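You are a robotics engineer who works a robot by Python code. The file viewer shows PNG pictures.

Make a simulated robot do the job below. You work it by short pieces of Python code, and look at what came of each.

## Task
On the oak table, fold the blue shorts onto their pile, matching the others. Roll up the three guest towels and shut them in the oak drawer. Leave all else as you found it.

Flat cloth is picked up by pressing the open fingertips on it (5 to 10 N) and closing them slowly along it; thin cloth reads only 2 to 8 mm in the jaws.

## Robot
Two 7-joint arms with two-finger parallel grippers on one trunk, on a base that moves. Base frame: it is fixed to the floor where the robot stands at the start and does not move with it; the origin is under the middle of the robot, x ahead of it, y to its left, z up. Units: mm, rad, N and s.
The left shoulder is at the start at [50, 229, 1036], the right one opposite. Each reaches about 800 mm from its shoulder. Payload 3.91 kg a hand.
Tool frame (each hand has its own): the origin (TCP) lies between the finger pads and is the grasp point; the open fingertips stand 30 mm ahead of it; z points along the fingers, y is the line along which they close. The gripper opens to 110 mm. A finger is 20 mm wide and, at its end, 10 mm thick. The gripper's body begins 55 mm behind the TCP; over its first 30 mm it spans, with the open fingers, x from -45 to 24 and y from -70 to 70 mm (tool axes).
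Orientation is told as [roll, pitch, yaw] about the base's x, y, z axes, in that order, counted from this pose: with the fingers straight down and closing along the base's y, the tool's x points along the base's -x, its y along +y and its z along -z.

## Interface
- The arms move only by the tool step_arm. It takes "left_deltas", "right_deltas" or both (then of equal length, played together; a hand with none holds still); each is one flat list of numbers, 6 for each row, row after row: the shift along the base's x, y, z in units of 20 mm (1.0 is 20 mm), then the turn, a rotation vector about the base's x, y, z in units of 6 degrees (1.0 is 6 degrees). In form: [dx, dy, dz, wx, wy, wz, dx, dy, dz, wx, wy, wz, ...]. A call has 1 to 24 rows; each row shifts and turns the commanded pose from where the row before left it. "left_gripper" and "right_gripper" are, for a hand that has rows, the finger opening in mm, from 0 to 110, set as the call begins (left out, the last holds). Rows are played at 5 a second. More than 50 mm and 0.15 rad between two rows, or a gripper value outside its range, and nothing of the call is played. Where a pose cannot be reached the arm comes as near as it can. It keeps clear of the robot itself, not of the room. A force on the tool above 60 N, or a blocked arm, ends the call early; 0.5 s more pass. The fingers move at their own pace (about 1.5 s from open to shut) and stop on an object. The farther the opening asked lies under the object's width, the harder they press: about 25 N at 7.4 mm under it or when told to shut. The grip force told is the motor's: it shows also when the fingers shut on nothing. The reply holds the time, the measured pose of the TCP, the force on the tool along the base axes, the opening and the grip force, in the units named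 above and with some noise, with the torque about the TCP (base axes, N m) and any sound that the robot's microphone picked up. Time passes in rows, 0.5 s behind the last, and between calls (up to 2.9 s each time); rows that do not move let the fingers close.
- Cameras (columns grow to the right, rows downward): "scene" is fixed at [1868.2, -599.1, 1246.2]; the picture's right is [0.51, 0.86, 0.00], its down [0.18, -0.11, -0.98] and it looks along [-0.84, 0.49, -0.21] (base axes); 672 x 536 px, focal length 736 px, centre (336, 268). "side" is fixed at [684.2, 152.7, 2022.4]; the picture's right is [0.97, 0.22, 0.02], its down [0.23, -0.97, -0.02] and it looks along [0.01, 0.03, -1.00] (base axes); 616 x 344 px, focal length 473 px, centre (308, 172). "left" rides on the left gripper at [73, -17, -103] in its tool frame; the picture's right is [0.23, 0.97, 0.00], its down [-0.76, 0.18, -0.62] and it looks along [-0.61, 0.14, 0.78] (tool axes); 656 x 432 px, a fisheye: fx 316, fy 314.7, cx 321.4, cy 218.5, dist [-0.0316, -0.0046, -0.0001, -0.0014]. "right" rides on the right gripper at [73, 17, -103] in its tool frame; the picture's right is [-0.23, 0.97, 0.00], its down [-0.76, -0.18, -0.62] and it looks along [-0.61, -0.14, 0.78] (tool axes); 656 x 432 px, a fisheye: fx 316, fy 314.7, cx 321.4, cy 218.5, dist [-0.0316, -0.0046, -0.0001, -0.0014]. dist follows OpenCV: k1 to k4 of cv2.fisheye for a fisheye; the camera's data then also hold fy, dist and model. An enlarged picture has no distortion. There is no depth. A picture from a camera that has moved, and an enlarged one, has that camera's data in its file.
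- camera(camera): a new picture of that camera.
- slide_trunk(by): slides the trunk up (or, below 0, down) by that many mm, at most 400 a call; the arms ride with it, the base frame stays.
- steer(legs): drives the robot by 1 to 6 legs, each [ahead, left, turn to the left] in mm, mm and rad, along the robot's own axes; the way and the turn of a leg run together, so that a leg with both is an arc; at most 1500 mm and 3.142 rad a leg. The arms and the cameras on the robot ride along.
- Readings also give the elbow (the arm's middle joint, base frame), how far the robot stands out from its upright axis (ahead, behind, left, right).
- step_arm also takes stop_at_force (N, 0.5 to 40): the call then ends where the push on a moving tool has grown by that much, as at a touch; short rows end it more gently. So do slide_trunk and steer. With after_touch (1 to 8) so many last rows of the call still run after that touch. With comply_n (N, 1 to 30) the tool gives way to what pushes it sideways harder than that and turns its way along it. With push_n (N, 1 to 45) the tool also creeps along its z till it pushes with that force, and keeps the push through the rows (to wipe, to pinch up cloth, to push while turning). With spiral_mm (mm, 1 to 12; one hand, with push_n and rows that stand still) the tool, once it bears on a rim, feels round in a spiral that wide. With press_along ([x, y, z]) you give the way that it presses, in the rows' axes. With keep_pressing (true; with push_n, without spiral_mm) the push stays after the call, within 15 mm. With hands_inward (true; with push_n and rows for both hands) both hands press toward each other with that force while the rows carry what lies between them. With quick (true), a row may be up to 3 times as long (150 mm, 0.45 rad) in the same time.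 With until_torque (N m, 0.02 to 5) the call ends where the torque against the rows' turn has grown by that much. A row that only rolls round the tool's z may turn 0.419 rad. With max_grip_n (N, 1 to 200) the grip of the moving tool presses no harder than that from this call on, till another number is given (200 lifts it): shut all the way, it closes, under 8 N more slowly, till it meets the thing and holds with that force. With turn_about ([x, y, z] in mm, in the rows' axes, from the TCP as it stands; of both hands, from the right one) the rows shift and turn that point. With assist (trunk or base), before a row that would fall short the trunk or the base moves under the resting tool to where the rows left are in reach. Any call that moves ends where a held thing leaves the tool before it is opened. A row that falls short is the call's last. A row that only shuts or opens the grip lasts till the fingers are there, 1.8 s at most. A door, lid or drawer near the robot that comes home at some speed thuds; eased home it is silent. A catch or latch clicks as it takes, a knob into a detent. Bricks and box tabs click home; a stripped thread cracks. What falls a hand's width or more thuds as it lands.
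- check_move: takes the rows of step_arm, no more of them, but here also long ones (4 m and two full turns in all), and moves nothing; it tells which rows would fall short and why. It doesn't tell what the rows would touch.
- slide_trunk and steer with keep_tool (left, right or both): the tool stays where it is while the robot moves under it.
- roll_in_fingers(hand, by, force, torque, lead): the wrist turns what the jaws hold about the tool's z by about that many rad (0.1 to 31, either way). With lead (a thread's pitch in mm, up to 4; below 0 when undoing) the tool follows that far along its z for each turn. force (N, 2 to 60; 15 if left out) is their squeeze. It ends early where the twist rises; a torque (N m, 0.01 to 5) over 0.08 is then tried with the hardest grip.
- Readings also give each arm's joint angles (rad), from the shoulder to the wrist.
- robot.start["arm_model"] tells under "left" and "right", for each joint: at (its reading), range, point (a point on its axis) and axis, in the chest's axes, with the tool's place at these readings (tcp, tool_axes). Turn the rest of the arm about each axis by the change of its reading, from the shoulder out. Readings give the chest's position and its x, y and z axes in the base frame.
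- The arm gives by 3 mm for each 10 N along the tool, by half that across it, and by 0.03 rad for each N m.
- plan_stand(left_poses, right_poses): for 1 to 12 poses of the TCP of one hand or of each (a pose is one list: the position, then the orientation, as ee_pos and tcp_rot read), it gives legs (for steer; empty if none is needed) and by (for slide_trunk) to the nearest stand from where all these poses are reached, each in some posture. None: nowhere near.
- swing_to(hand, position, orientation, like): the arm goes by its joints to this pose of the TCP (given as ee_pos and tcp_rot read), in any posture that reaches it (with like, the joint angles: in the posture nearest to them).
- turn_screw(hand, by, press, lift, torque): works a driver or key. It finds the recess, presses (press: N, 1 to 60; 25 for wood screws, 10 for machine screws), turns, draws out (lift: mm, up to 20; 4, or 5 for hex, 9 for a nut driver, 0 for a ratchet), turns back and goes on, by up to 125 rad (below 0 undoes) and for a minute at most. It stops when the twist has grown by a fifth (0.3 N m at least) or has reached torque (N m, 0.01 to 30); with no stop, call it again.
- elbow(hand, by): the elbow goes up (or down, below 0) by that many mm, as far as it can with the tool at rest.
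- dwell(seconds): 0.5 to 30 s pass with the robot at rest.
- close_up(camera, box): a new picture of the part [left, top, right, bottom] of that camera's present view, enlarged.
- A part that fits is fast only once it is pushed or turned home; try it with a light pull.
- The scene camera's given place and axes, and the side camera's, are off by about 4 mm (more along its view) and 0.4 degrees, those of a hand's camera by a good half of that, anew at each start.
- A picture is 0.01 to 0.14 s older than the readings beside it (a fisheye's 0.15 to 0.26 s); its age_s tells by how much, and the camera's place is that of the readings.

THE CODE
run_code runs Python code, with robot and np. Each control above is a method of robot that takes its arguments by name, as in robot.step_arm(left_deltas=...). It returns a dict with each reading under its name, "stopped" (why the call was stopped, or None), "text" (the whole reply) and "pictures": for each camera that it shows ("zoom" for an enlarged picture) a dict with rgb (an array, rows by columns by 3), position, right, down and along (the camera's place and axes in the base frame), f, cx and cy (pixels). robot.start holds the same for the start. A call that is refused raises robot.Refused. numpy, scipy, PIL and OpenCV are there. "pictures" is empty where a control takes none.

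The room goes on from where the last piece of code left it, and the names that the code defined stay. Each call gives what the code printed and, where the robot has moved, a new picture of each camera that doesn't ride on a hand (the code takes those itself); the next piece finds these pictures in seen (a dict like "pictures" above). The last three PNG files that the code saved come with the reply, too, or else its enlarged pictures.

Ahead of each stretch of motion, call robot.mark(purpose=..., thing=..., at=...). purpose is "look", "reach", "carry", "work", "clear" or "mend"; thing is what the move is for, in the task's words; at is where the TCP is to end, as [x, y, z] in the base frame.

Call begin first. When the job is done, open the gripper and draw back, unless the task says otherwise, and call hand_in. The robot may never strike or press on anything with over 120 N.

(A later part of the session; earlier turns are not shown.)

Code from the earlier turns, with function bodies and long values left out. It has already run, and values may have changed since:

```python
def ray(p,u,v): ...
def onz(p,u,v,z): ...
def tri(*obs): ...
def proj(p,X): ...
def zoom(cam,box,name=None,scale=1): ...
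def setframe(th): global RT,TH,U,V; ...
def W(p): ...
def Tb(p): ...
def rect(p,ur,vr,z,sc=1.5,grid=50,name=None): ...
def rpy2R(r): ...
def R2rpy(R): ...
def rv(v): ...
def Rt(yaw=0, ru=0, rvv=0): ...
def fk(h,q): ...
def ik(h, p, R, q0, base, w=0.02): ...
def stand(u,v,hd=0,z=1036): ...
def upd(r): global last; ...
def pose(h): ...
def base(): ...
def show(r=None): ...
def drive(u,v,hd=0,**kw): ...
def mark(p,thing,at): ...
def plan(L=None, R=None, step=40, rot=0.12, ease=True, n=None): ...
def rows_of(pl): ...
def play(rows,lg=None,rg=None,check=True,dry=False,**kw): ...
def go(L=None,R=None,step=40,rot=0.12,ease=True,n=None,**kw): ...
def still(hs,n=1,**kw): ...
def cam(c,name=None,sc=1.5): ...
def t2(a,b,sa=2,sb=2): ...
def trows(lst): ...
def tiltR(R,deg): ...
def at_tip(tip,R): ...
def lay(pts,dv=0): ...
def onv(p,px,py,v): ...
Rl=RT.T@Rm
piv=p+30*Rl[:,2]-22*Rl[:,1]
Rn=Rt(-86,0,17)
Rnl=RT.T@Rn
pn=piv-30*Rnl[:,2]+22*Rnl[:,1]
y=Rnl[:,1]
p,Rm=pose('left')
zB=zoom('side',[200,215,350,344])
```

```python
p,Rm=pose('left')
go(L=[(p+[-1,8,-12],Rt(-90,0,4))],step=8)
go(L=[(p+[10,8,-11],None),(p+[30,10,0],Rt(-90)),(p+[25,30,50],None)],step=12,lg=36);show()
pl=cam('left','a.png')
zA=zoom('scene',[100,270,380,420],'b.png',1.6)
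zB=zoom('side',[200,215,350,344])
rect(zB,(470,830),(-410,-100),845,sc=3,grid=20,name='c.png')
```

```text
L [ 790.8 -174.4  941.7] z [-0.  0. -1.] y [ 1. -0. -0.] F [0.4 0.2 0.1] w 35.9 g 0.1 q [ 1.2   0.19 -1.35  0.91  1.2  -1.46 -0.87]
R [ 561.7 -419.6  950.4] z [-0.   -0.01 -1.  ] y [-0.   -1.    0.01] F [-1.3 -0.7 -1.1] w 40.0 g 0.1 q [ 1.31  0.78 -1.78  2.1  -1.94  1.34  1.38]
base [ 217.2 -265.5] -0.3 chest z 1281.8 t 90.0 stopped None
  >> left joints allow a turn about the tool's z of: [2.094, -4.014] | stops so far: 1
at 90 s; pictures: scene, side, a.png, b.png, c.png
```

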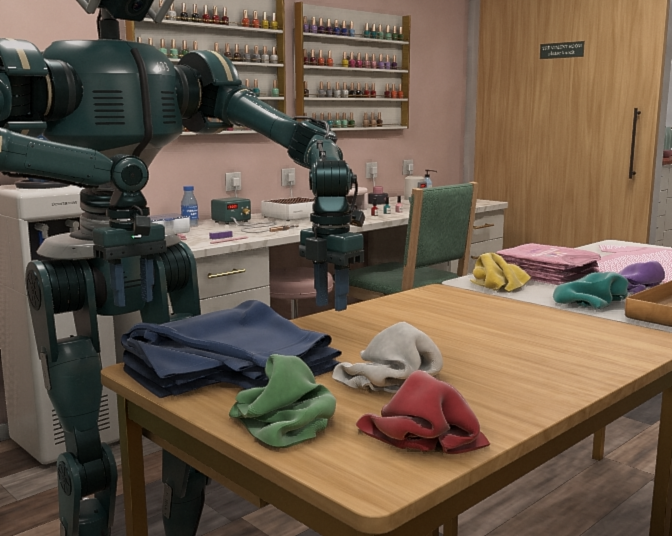

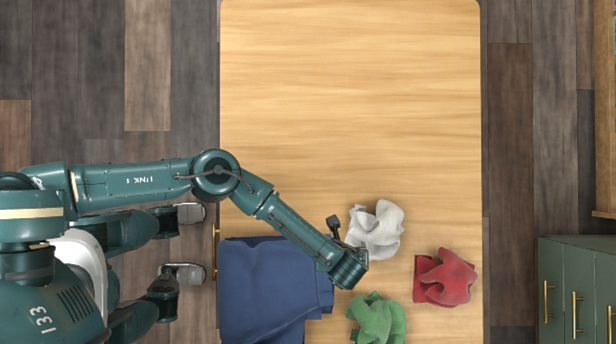

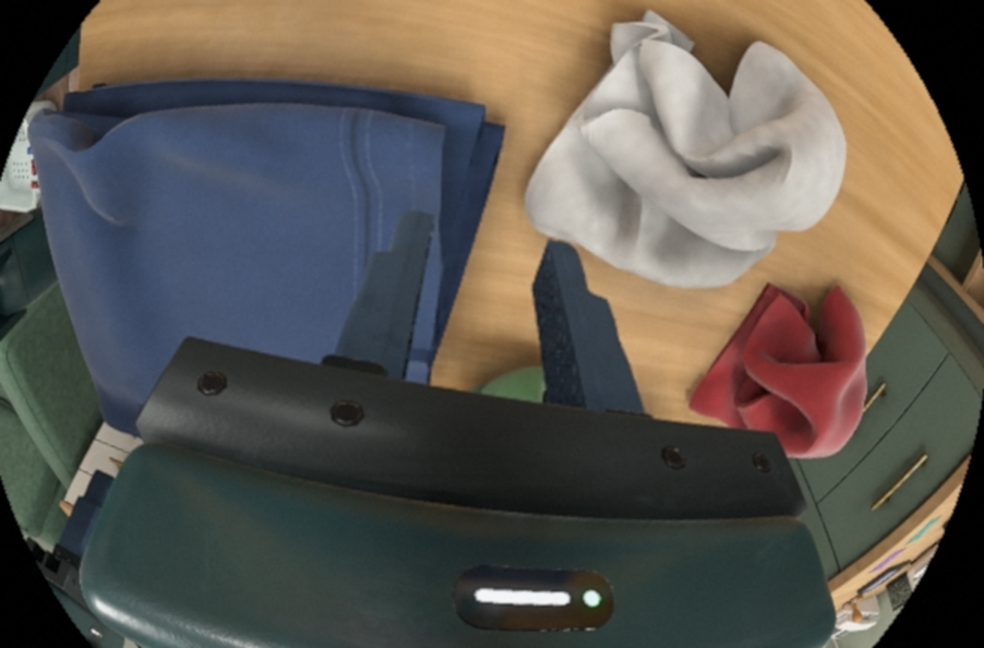

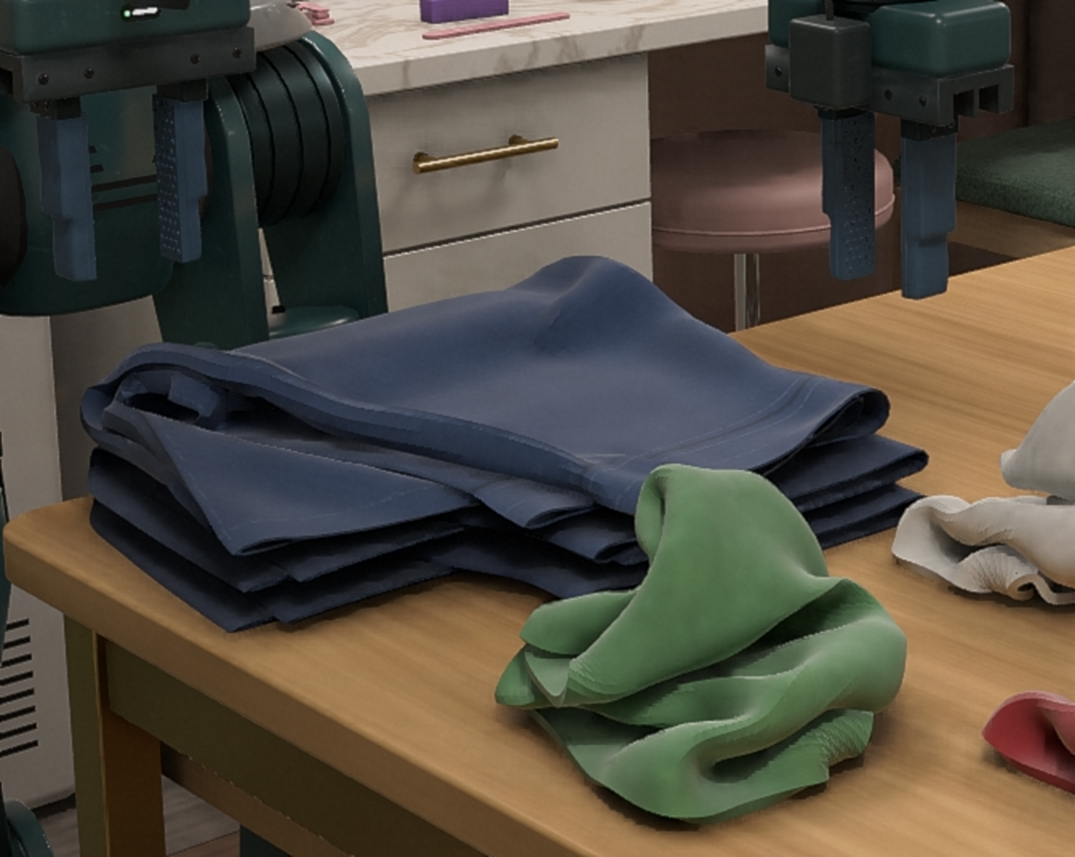

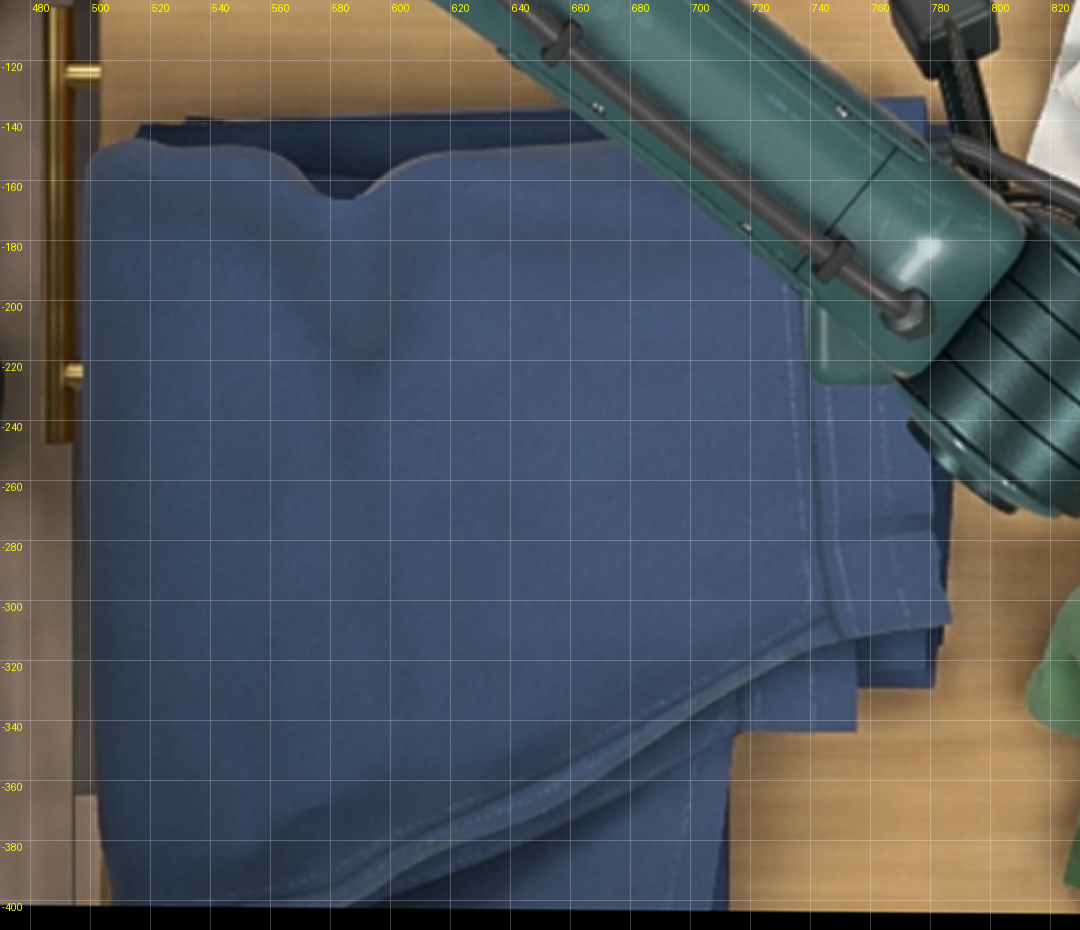

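```python
print(Tb(onz(pl,445/1.5,127/1.5,848)),Tb(onz(pl,380/1.5,113/1.5,848)),Tb(onz(pl,485/1.5,105/1.5,826)))
x,e=tri((zA,585/1.6,256/1.6),(zB,*proj(zB,W([585,-168,845]))[0]));print('bulge',Tb(x),e)
mark('mend','blue shorts',(747,-336,858))
kw=dict(L=[((765,-168,940),Rt(-135)),((738,-166,905),Rt(-180))],R=[((670,-385,945),Rt(-225)),((748,-336,900),Rt(-270,0,4))])
go(**kw,lg=46,rg=36,rot=0.14);show()
pl=cam('left');pr=cam('right','c.png')
rect(pl,(640,860),(-290,-90),845,sc=4,grid=20,name='a.png');rect(pr,(640,860),(-420,-220),832,sc=4,grid=20,name='b.png')
```

```text
[ 769.16 -152.76  848.  ] [ 740.82 -151.48  848.  ] [ 784.26 -143.72  826.  ]
bulge [ 582.19 -170.72  882.31] [10.0, 10.0]
L [ 737.9 -166.   904.4] z [ 0. -0. -1.] y [-0. -1.  0.] F [ 0.8  0.3 -0.1] w 45.8 g 0.0 q [ 1.15  0.34 -1.5   1.21  1.23 -1.36 -2.25]
R [ 748.3 -335.7  899.6] z [-0.07  0.   -1.  ] y [-1.    0.    0.07] F [-1.2 -0.6 -0.7] w 36.1 g 0.0 q [ 1.19  0.2  -1.56  0.99 -1.8   1.37  2.38]
base [ 217.2 -265.5] -0.3 chest z 1282.1 t 93.0 stopped None
  >> left joints allow a turn about the tool's z of: [0.698, -6.109] | right joints allow a turn about the tool's z of: [0.524, -5.411] | stops so far: 1
at 93 s; pictures: scene, side, c.png, a.png, b.png
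```

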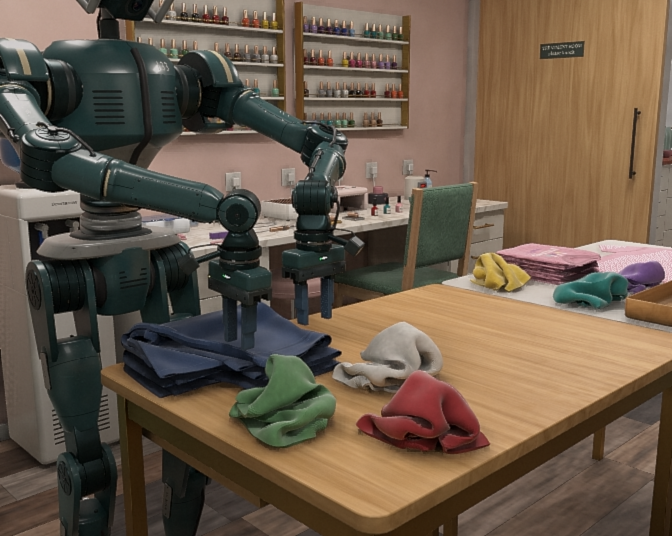

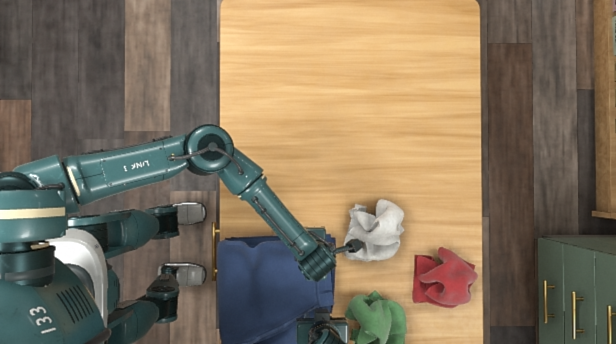

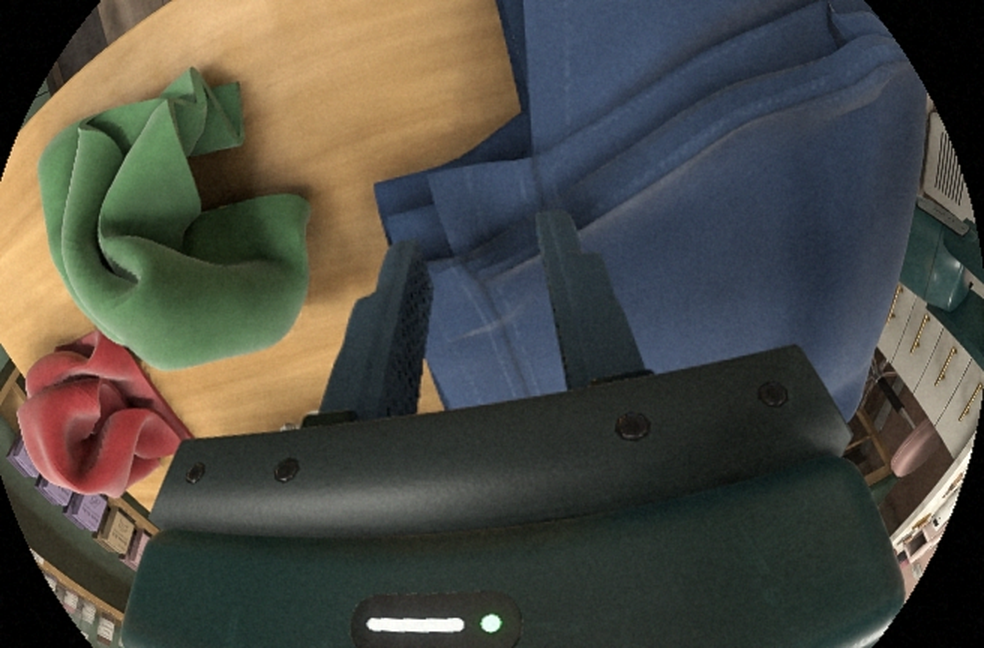

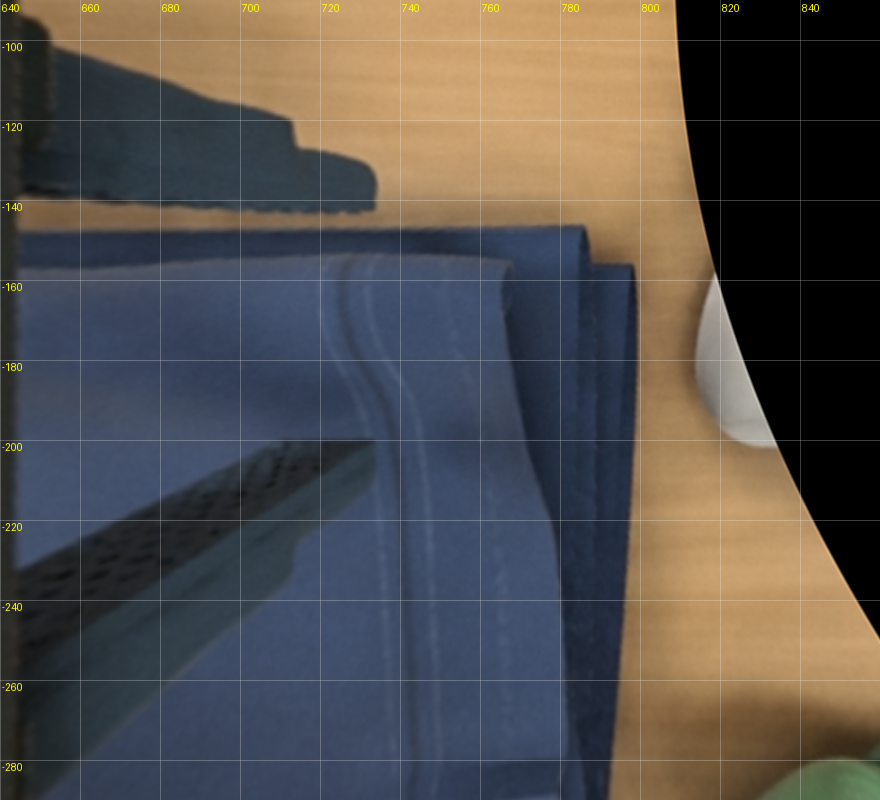

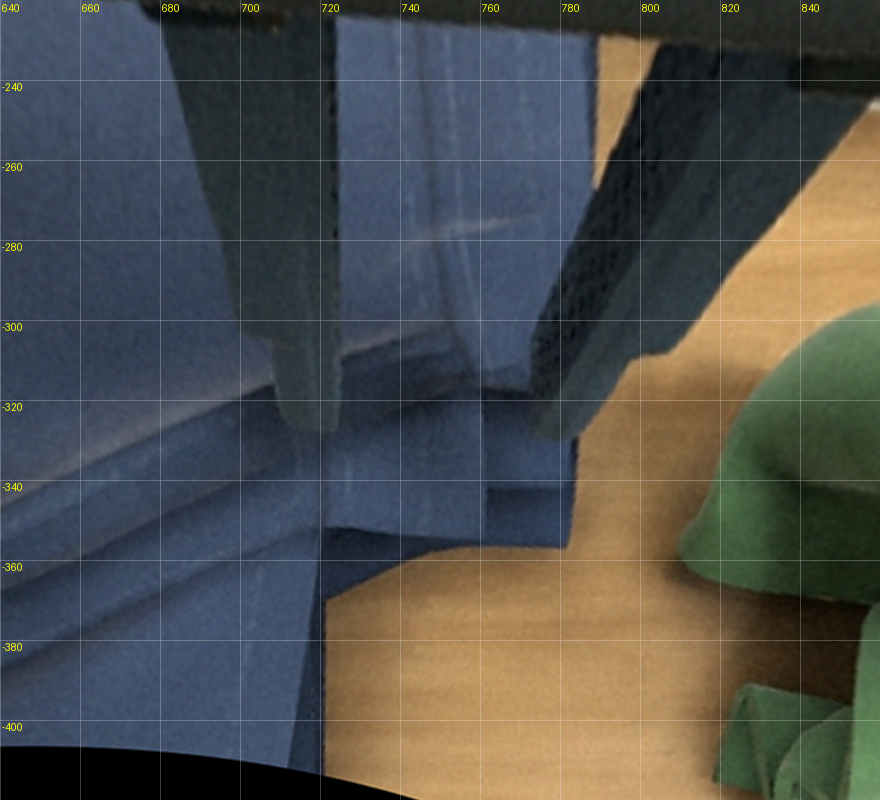

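```python
go(L=[((745,-169,872),Rt(-180))],R=[((752,-339,868),None)],step=14)
still(['left','right'],5,push_n=5);show()
zA=zoom('scene',[170,290,350,400],'a.png',1.5)
pl=cam('left','b.png');pr=cam('right','c.png')
```

```text
L [ 745.  -168.9  867.6] z [-0. -0. -1.] y [ 0. -1. -0.] F [-0.1  1.5  5. ] w 45.5 g 0.1 q [ 1.1   0.27 -1.51  1.05  1.21 -1.3  -2.32]
R [ 751.6 -339.   863.2] z [-0.07  0.   -1.  ] y [-1.   -0.    0.07] F [-1.3 -0.9  4.6] w 36.1 g 0.6 q [ 1.14  0.14 -1.57  0.85 -1.81  1.3   2.3 ]
base [ 217.2 -265.4] -0.3 chest z 1282.2 t 95.4 stopped None
  >> left joints allow a turn about the tool's z of: [0.698, -5.934] | right joints allow a turn about the tool's z of: [0.698, -5.236] | stops so far: 1
at 95 s; pictures: scene, side, a.png, b.png, c.png
```

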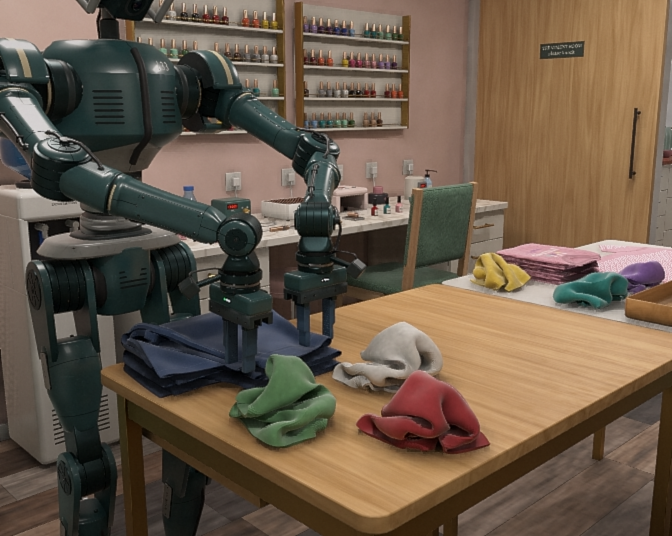

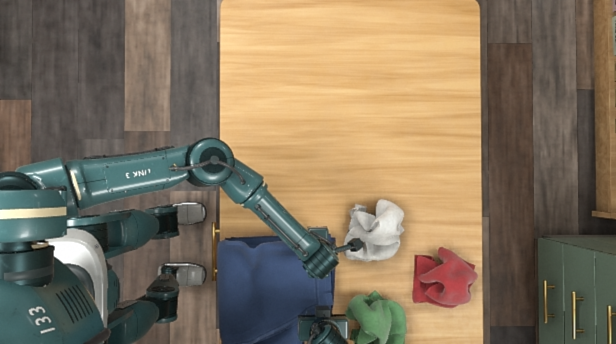

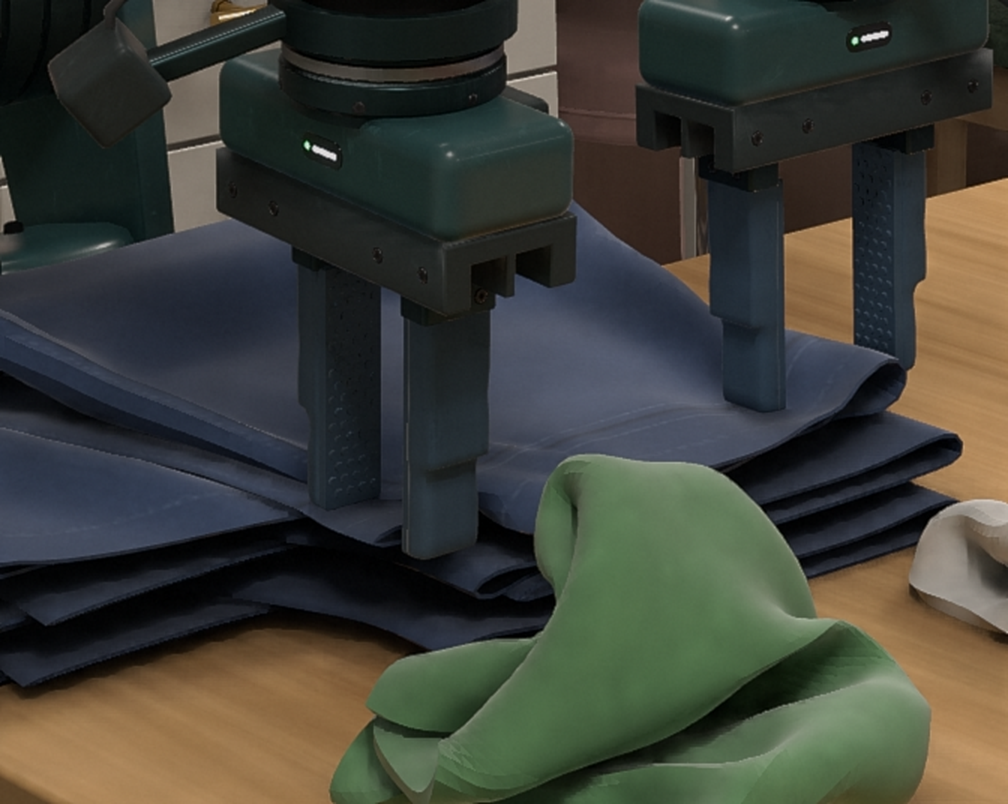

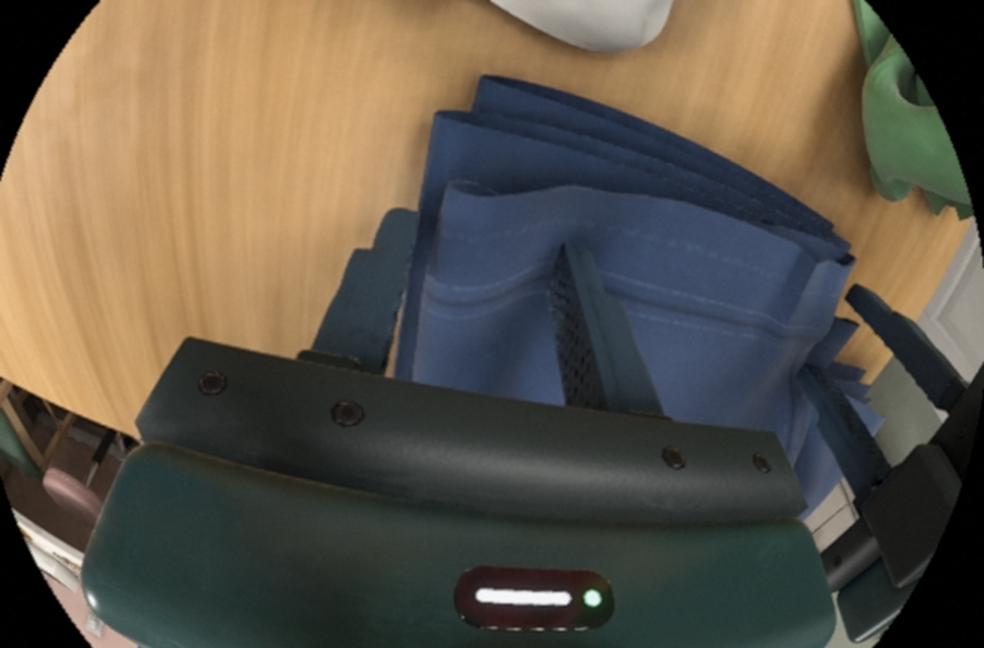

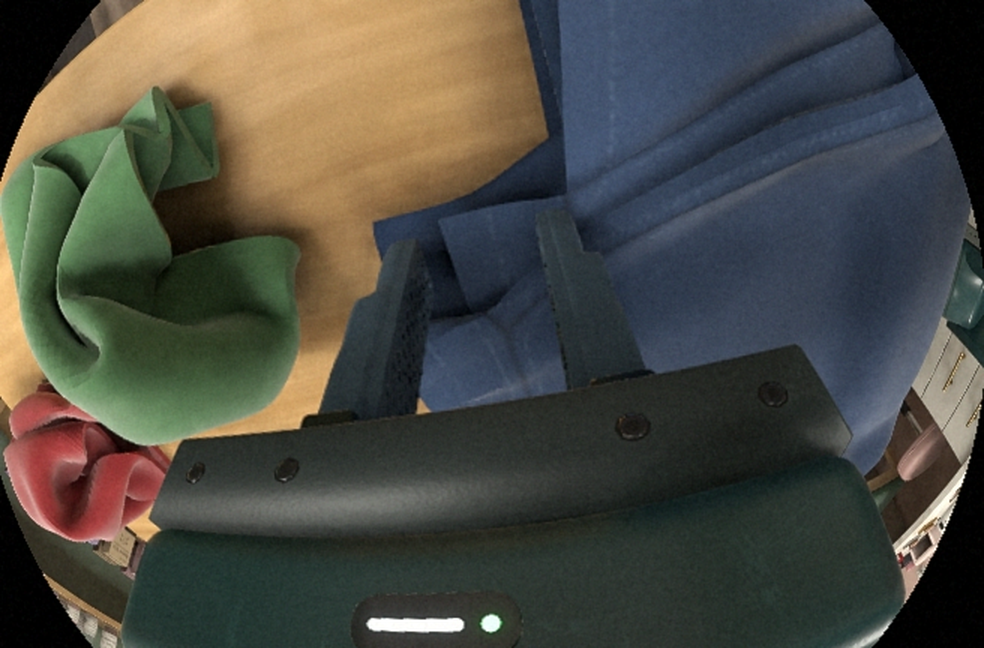

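```python
play({'left':trows([[0,-5,0],[0,-4,0],[0,-1,0],[0,0,0],[0,0,0],[0,0,0]]),'right':trows([[-3,0,0],[-2,0,0],[0,0,0],[0,0,0],[0,0,0],[0,0,0]])},lg=0,rg=0,push_n=5,check=False);show()
zA=zoom('scene',[170,290,350,400],'a.png',1.5)
pl=cam('left','b.png');pr=cam('right','c.png')
```

```text
L [ 745.3 -178.1  868. ] z [ 0.  0. -1.] y [ 0. -1.  0.] F [0.5 1.6 5.9] w 6.2 g 15.6 q [ 1.1   0.24 -1.51  1.03  1.2  -1.3  -2.31]
R [ 746.6 -338.6  864. ] z [-0.07  0.   -1.  ] y [-1.   -0.    0.07] F [-2.8  0.2  5.1] w 2.1 g 24.7 q [ 1.14  0.16 -1.57  0.89 -1.82  1.3   2.33]
base [ 217.2 -265.4] -0.3 chest z 1282.2 t 97.0 stopped None
  >> left joints allow a turn about the tool's z of: [0.698, -5.934] | right joints allow a turn about the tool's z of: [0.698, -5.236] | stops so far: 1
at 97 s; pictures: scene, side, a.png, b.png, c.png
```

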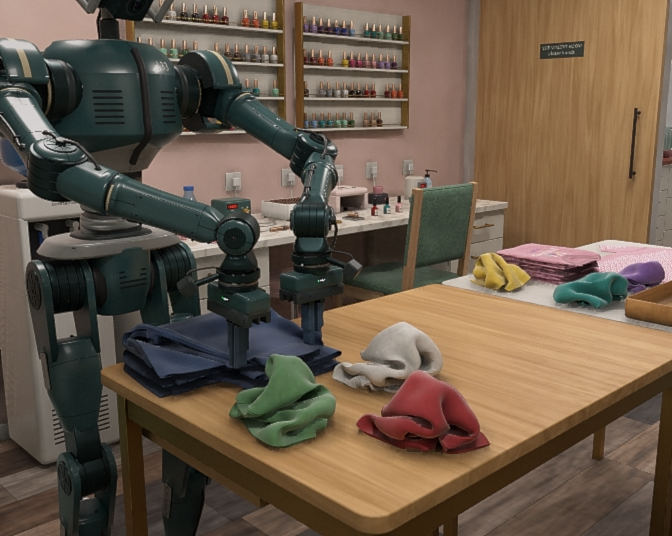

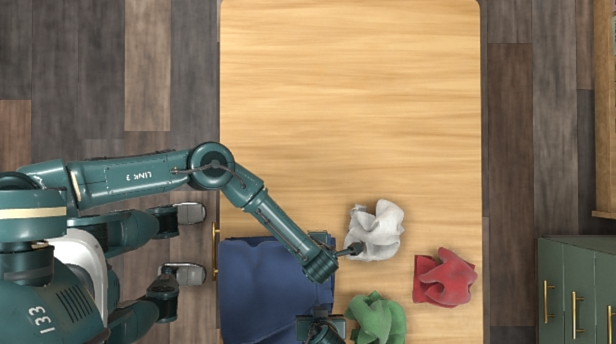

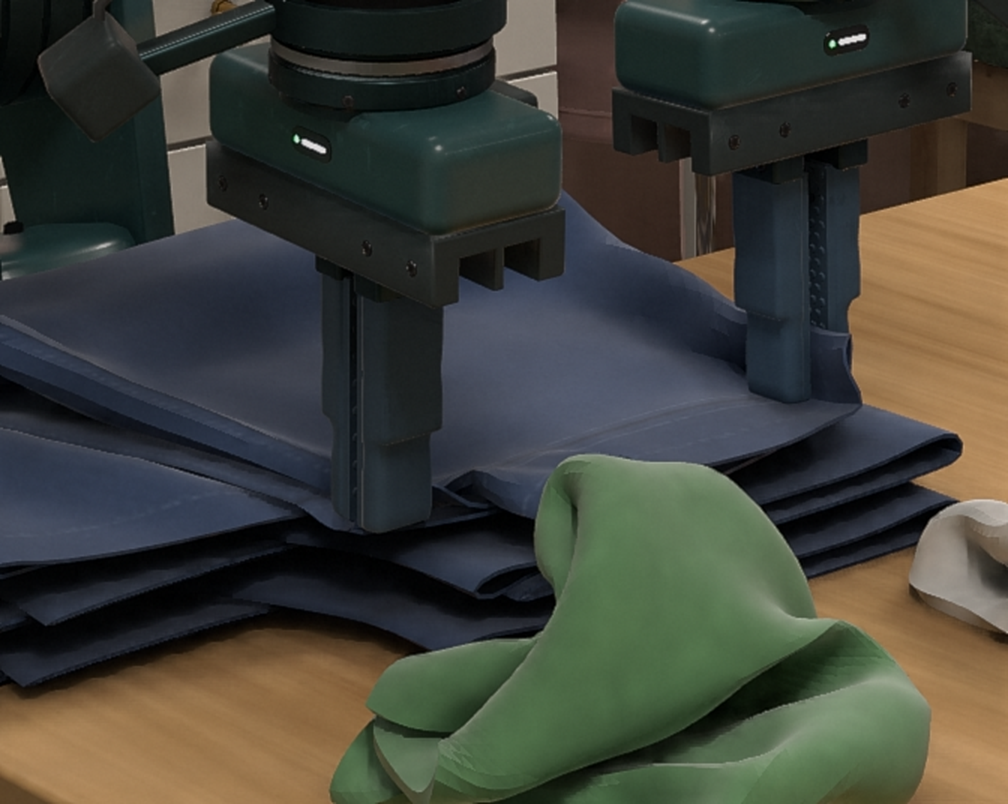

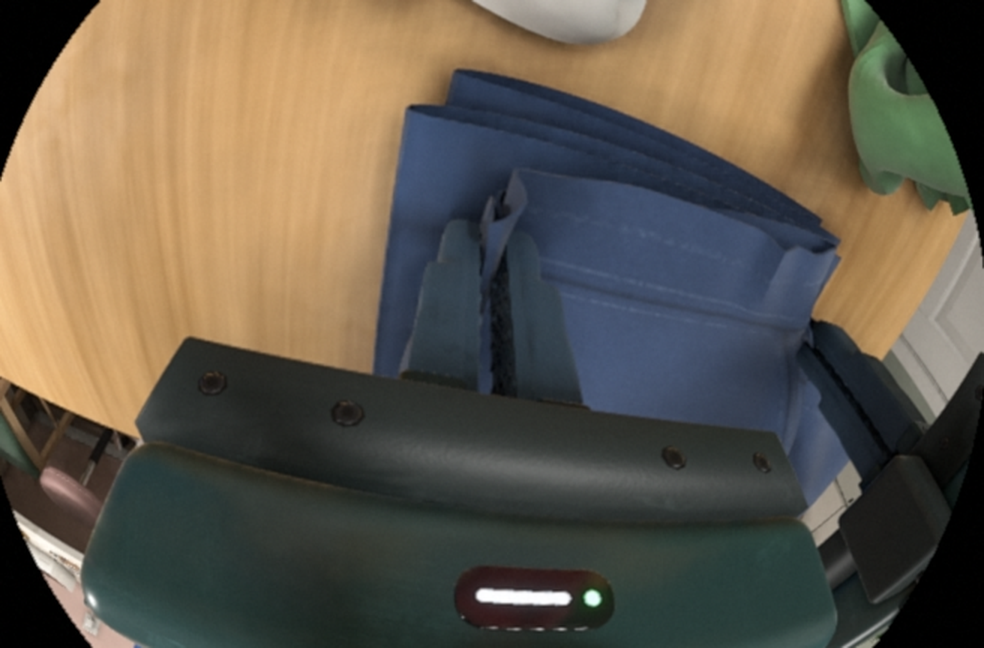

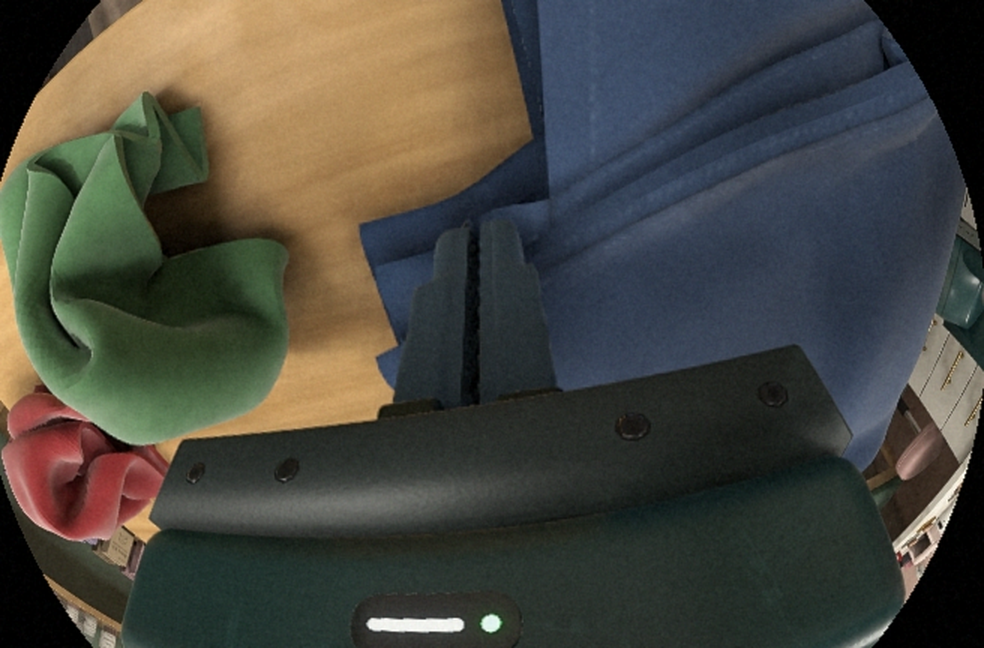

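```python
pL,_=pose('left');pR,_=pose('right')
go(L=[(pL+[4,0,14],None),(pL+[26,4,16],None)],R=[(pR+[4,1,14],None),(pR+[27,4,16],None)],step=7);show()
zA=zoom('scene',[100,270,380,420],'a.png',1.6)
pl=cam('left','b.png');pr=cam('right','c.png')
```

```text
L [ 770.  -175.2  881.9] z [-0. -0. -1.] y [ 0. -1.  0.] F [ 0.1 -0.1 -0.3] w 5.3 g 25.4 q [ 1.14  0.2  -1.48  0.91  1.23 -1.32 -2.4 ]
R [ 773.1 -334.8  876.8] z [-0.07  0.   -1.  ] y [-1.   -0.    0.07] F [-1.5 -0.5 -0.7] w 2.1 g 25.1 q [ 1.17  0.07 -1.55  0.7  -1.79  1.32  2.22]
base [ 217.2 -265.4] -0.3 chest z 1282.0 t 98.9 stopped None
  >> left joints allow a turn about the tool's z of: [0.524, -5.585] | right joints allow a turn about the tool's z of: [0.698, -5.236] | stops so far: 1
at 99 s; pictures: scene, side, a.png, b.png, c.png
```

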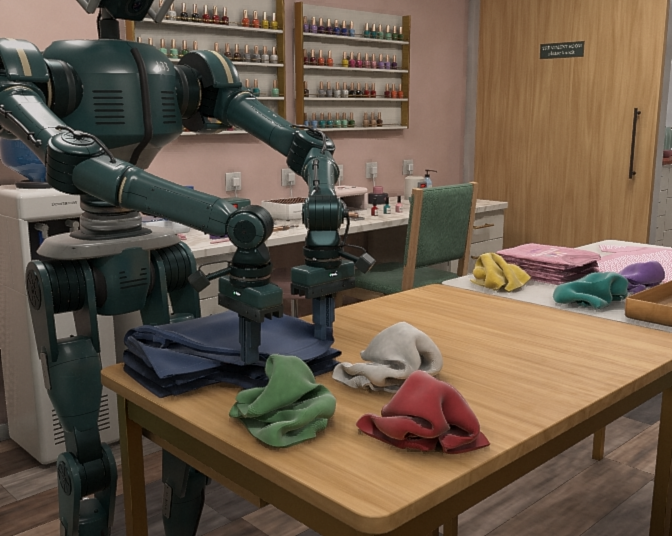

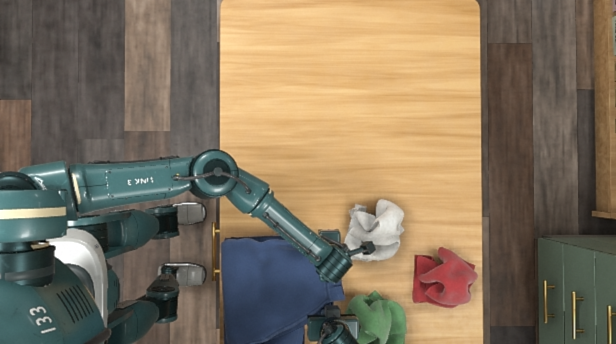

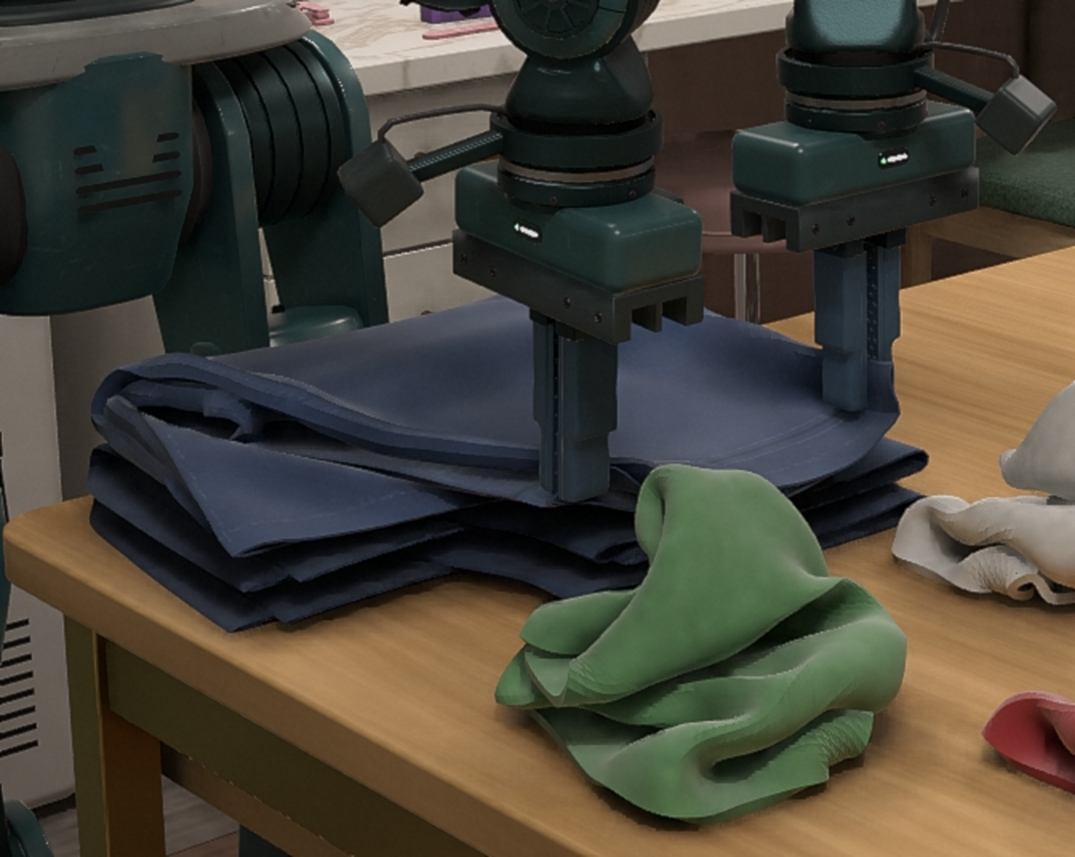

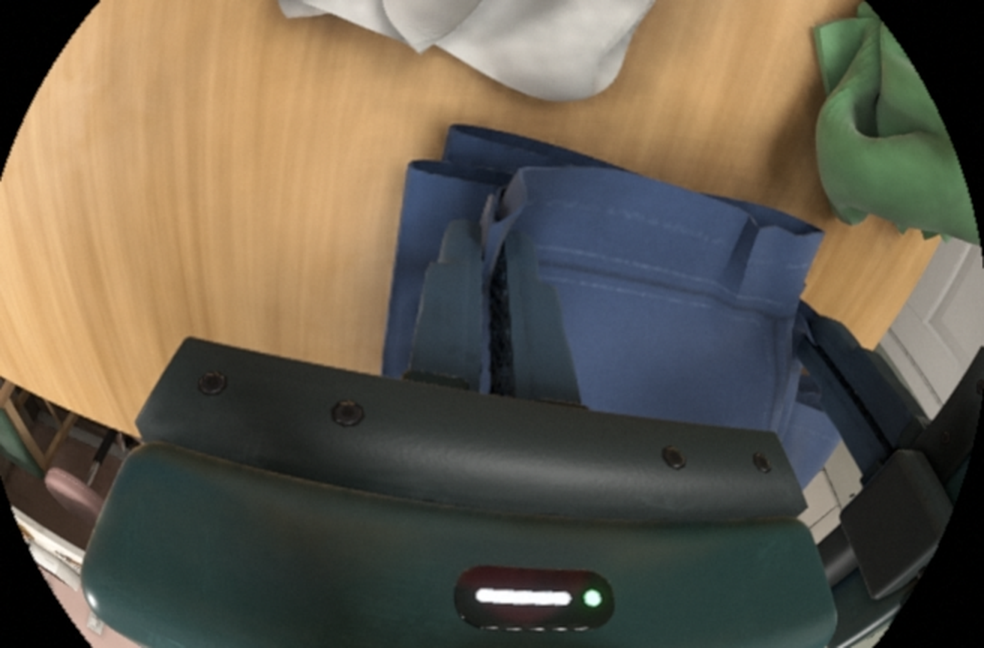

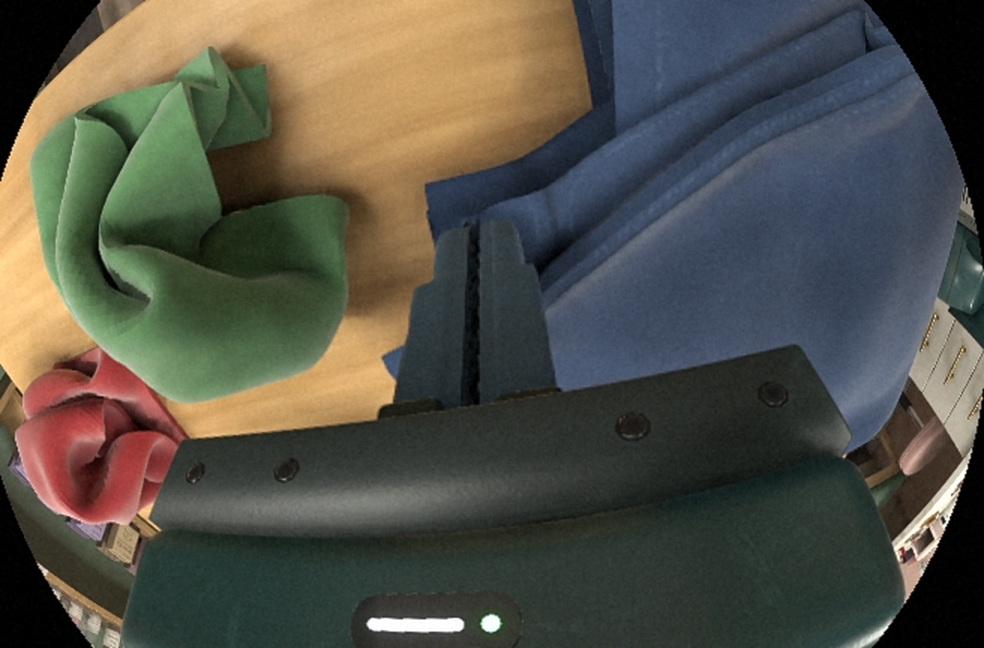

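```python
pL,_=pose('left');pR,_=pose('right')
go(L=[(pL+[-8,2,-9],None)],R=[(pR+[-4,0,-7],None)],step=7)
mark('clear','blue shorts',(770,-130,960))
pL,_=pose('left');pR,_=pose('right')
go(L=[(pL+[0,8,2],None),(pL+[0,26,10],None),(pL+[0,50,85],None)],R=[(pR+[7,-1,2],None),(pR+[15,-8,14],None),(pR+[0,-25,85],None)],step=16,lg=40,rg=30);show()
zA=zoom('scene',[100,280,380,420],'a.png',1.6)
zB=zoom('side',[200,215,350,344])
rect(zB,(470,830),(-410,-100),845,sc=3,grid=20,name='b.png')
pr=cam('right','c.png')
```

```text
L [ 762.9 -122.5  957.5] z [-0.  0. -1.] y [ 0.01 -1.   -0.  ] F [0.8 0.5 0. ] w 40.5 g 0.2 q [ 1.24  0.43 -1.45  1.22  1.29 -1.45 -2.35]
R [ 769.4 -360.3  954.6] z [-0.07  0.   -1.  ] y [-1.   -0.    0.07] F [-1.2 -0.3 -0.6] w 29.9 g 0.2 q [ 1.28  0.26 -1.51  1.02 -1.75  1.46  2.34]
base [ 217.2 -265.5] -0.3 chest z 1281.1 t 102.3 stopped None
  >> left joints allow a turn about the tool's z of: [0.524, -6.109] | right joints allow a turn about the tool's z of: [0.698, -5.236] | stops so far: 1
at 102 s; pictures: scene, side, a.png, b.png, c.png
```

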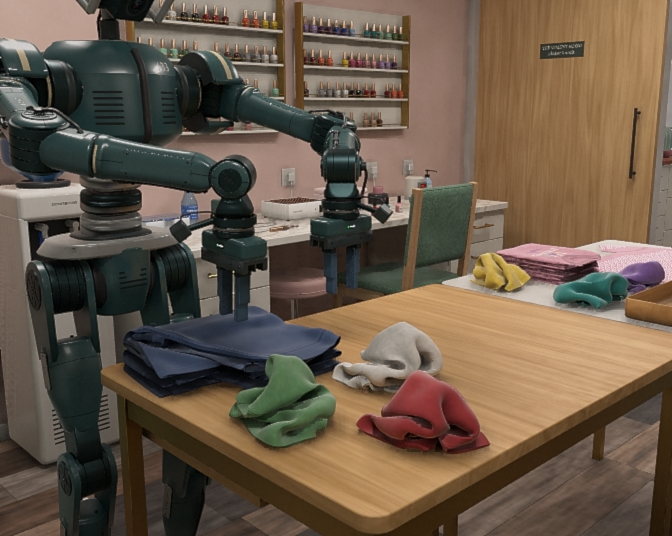

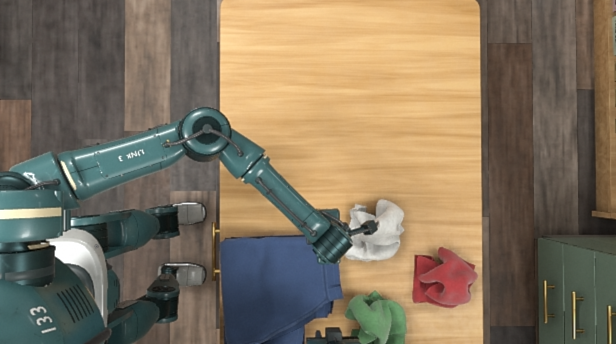

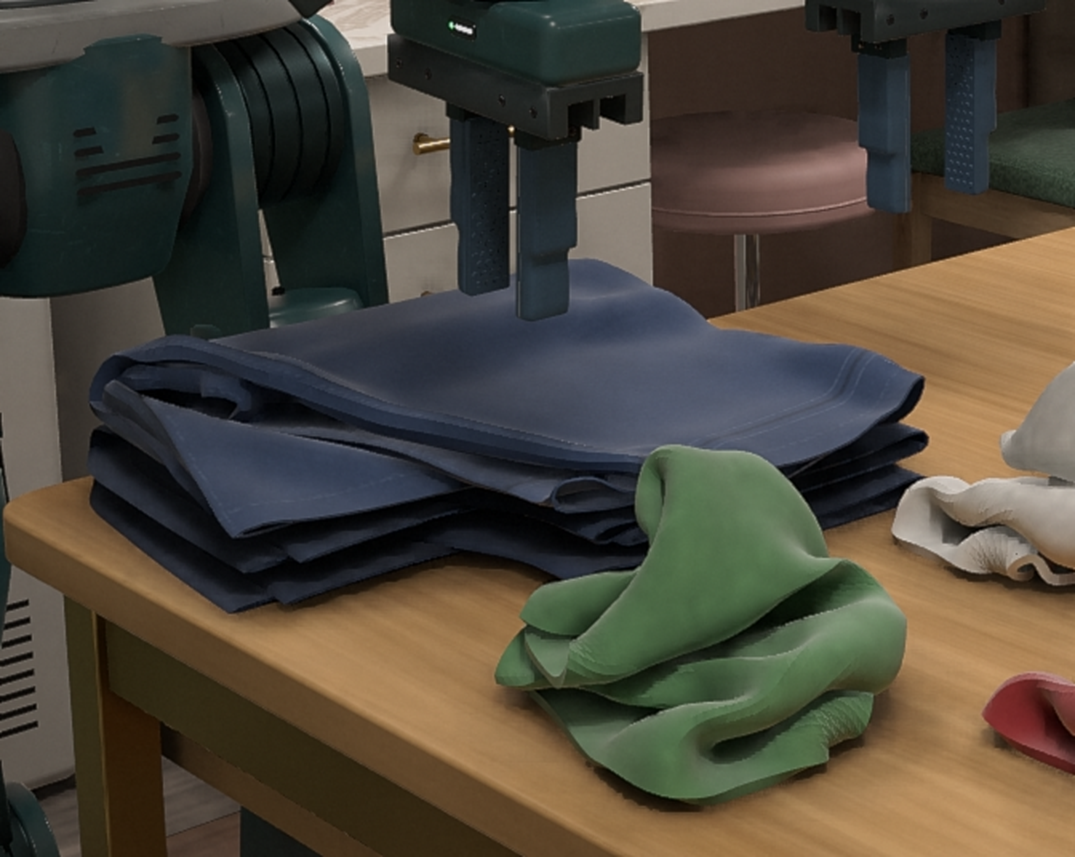

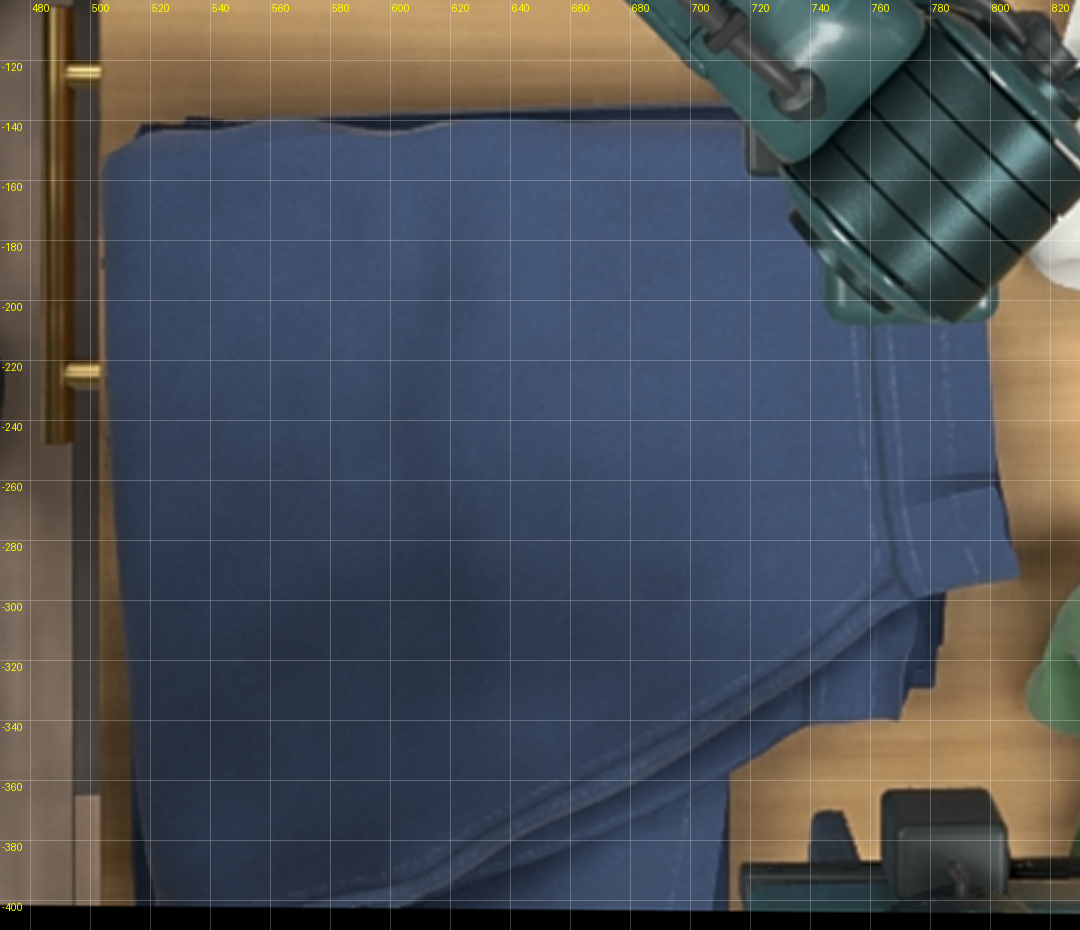

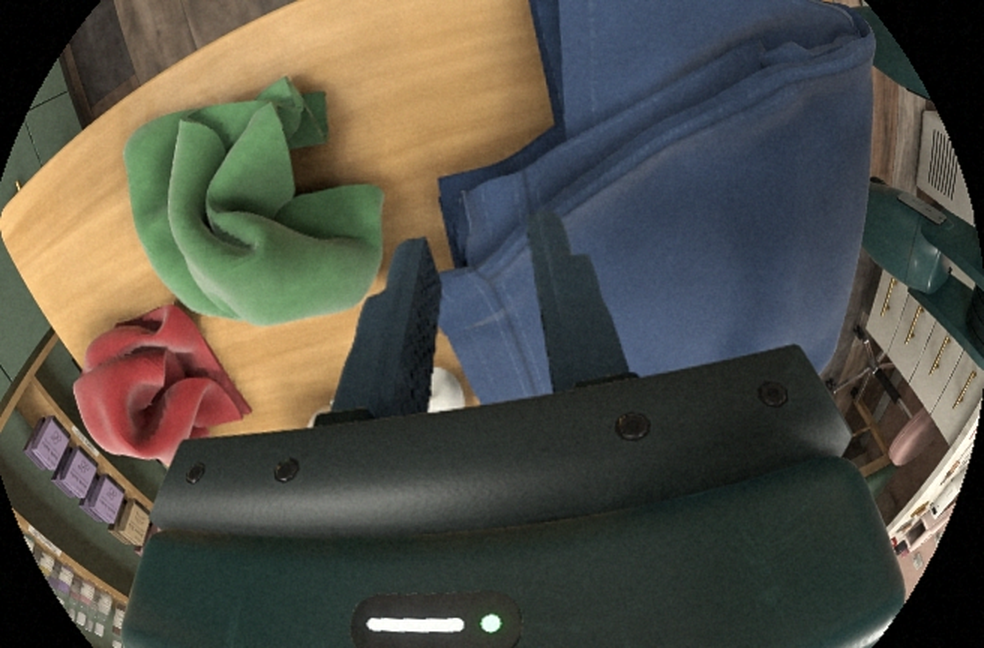

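```python
zW=zoom('side',[325,185,425,275],'a.png',1.7)
zWs=zoom('scene',[325,310,455,410],'b.png',1.5)
pl=cam('left','c.png')
```

```text
at 102 s; pictures: a.png, b.png, c.png
```

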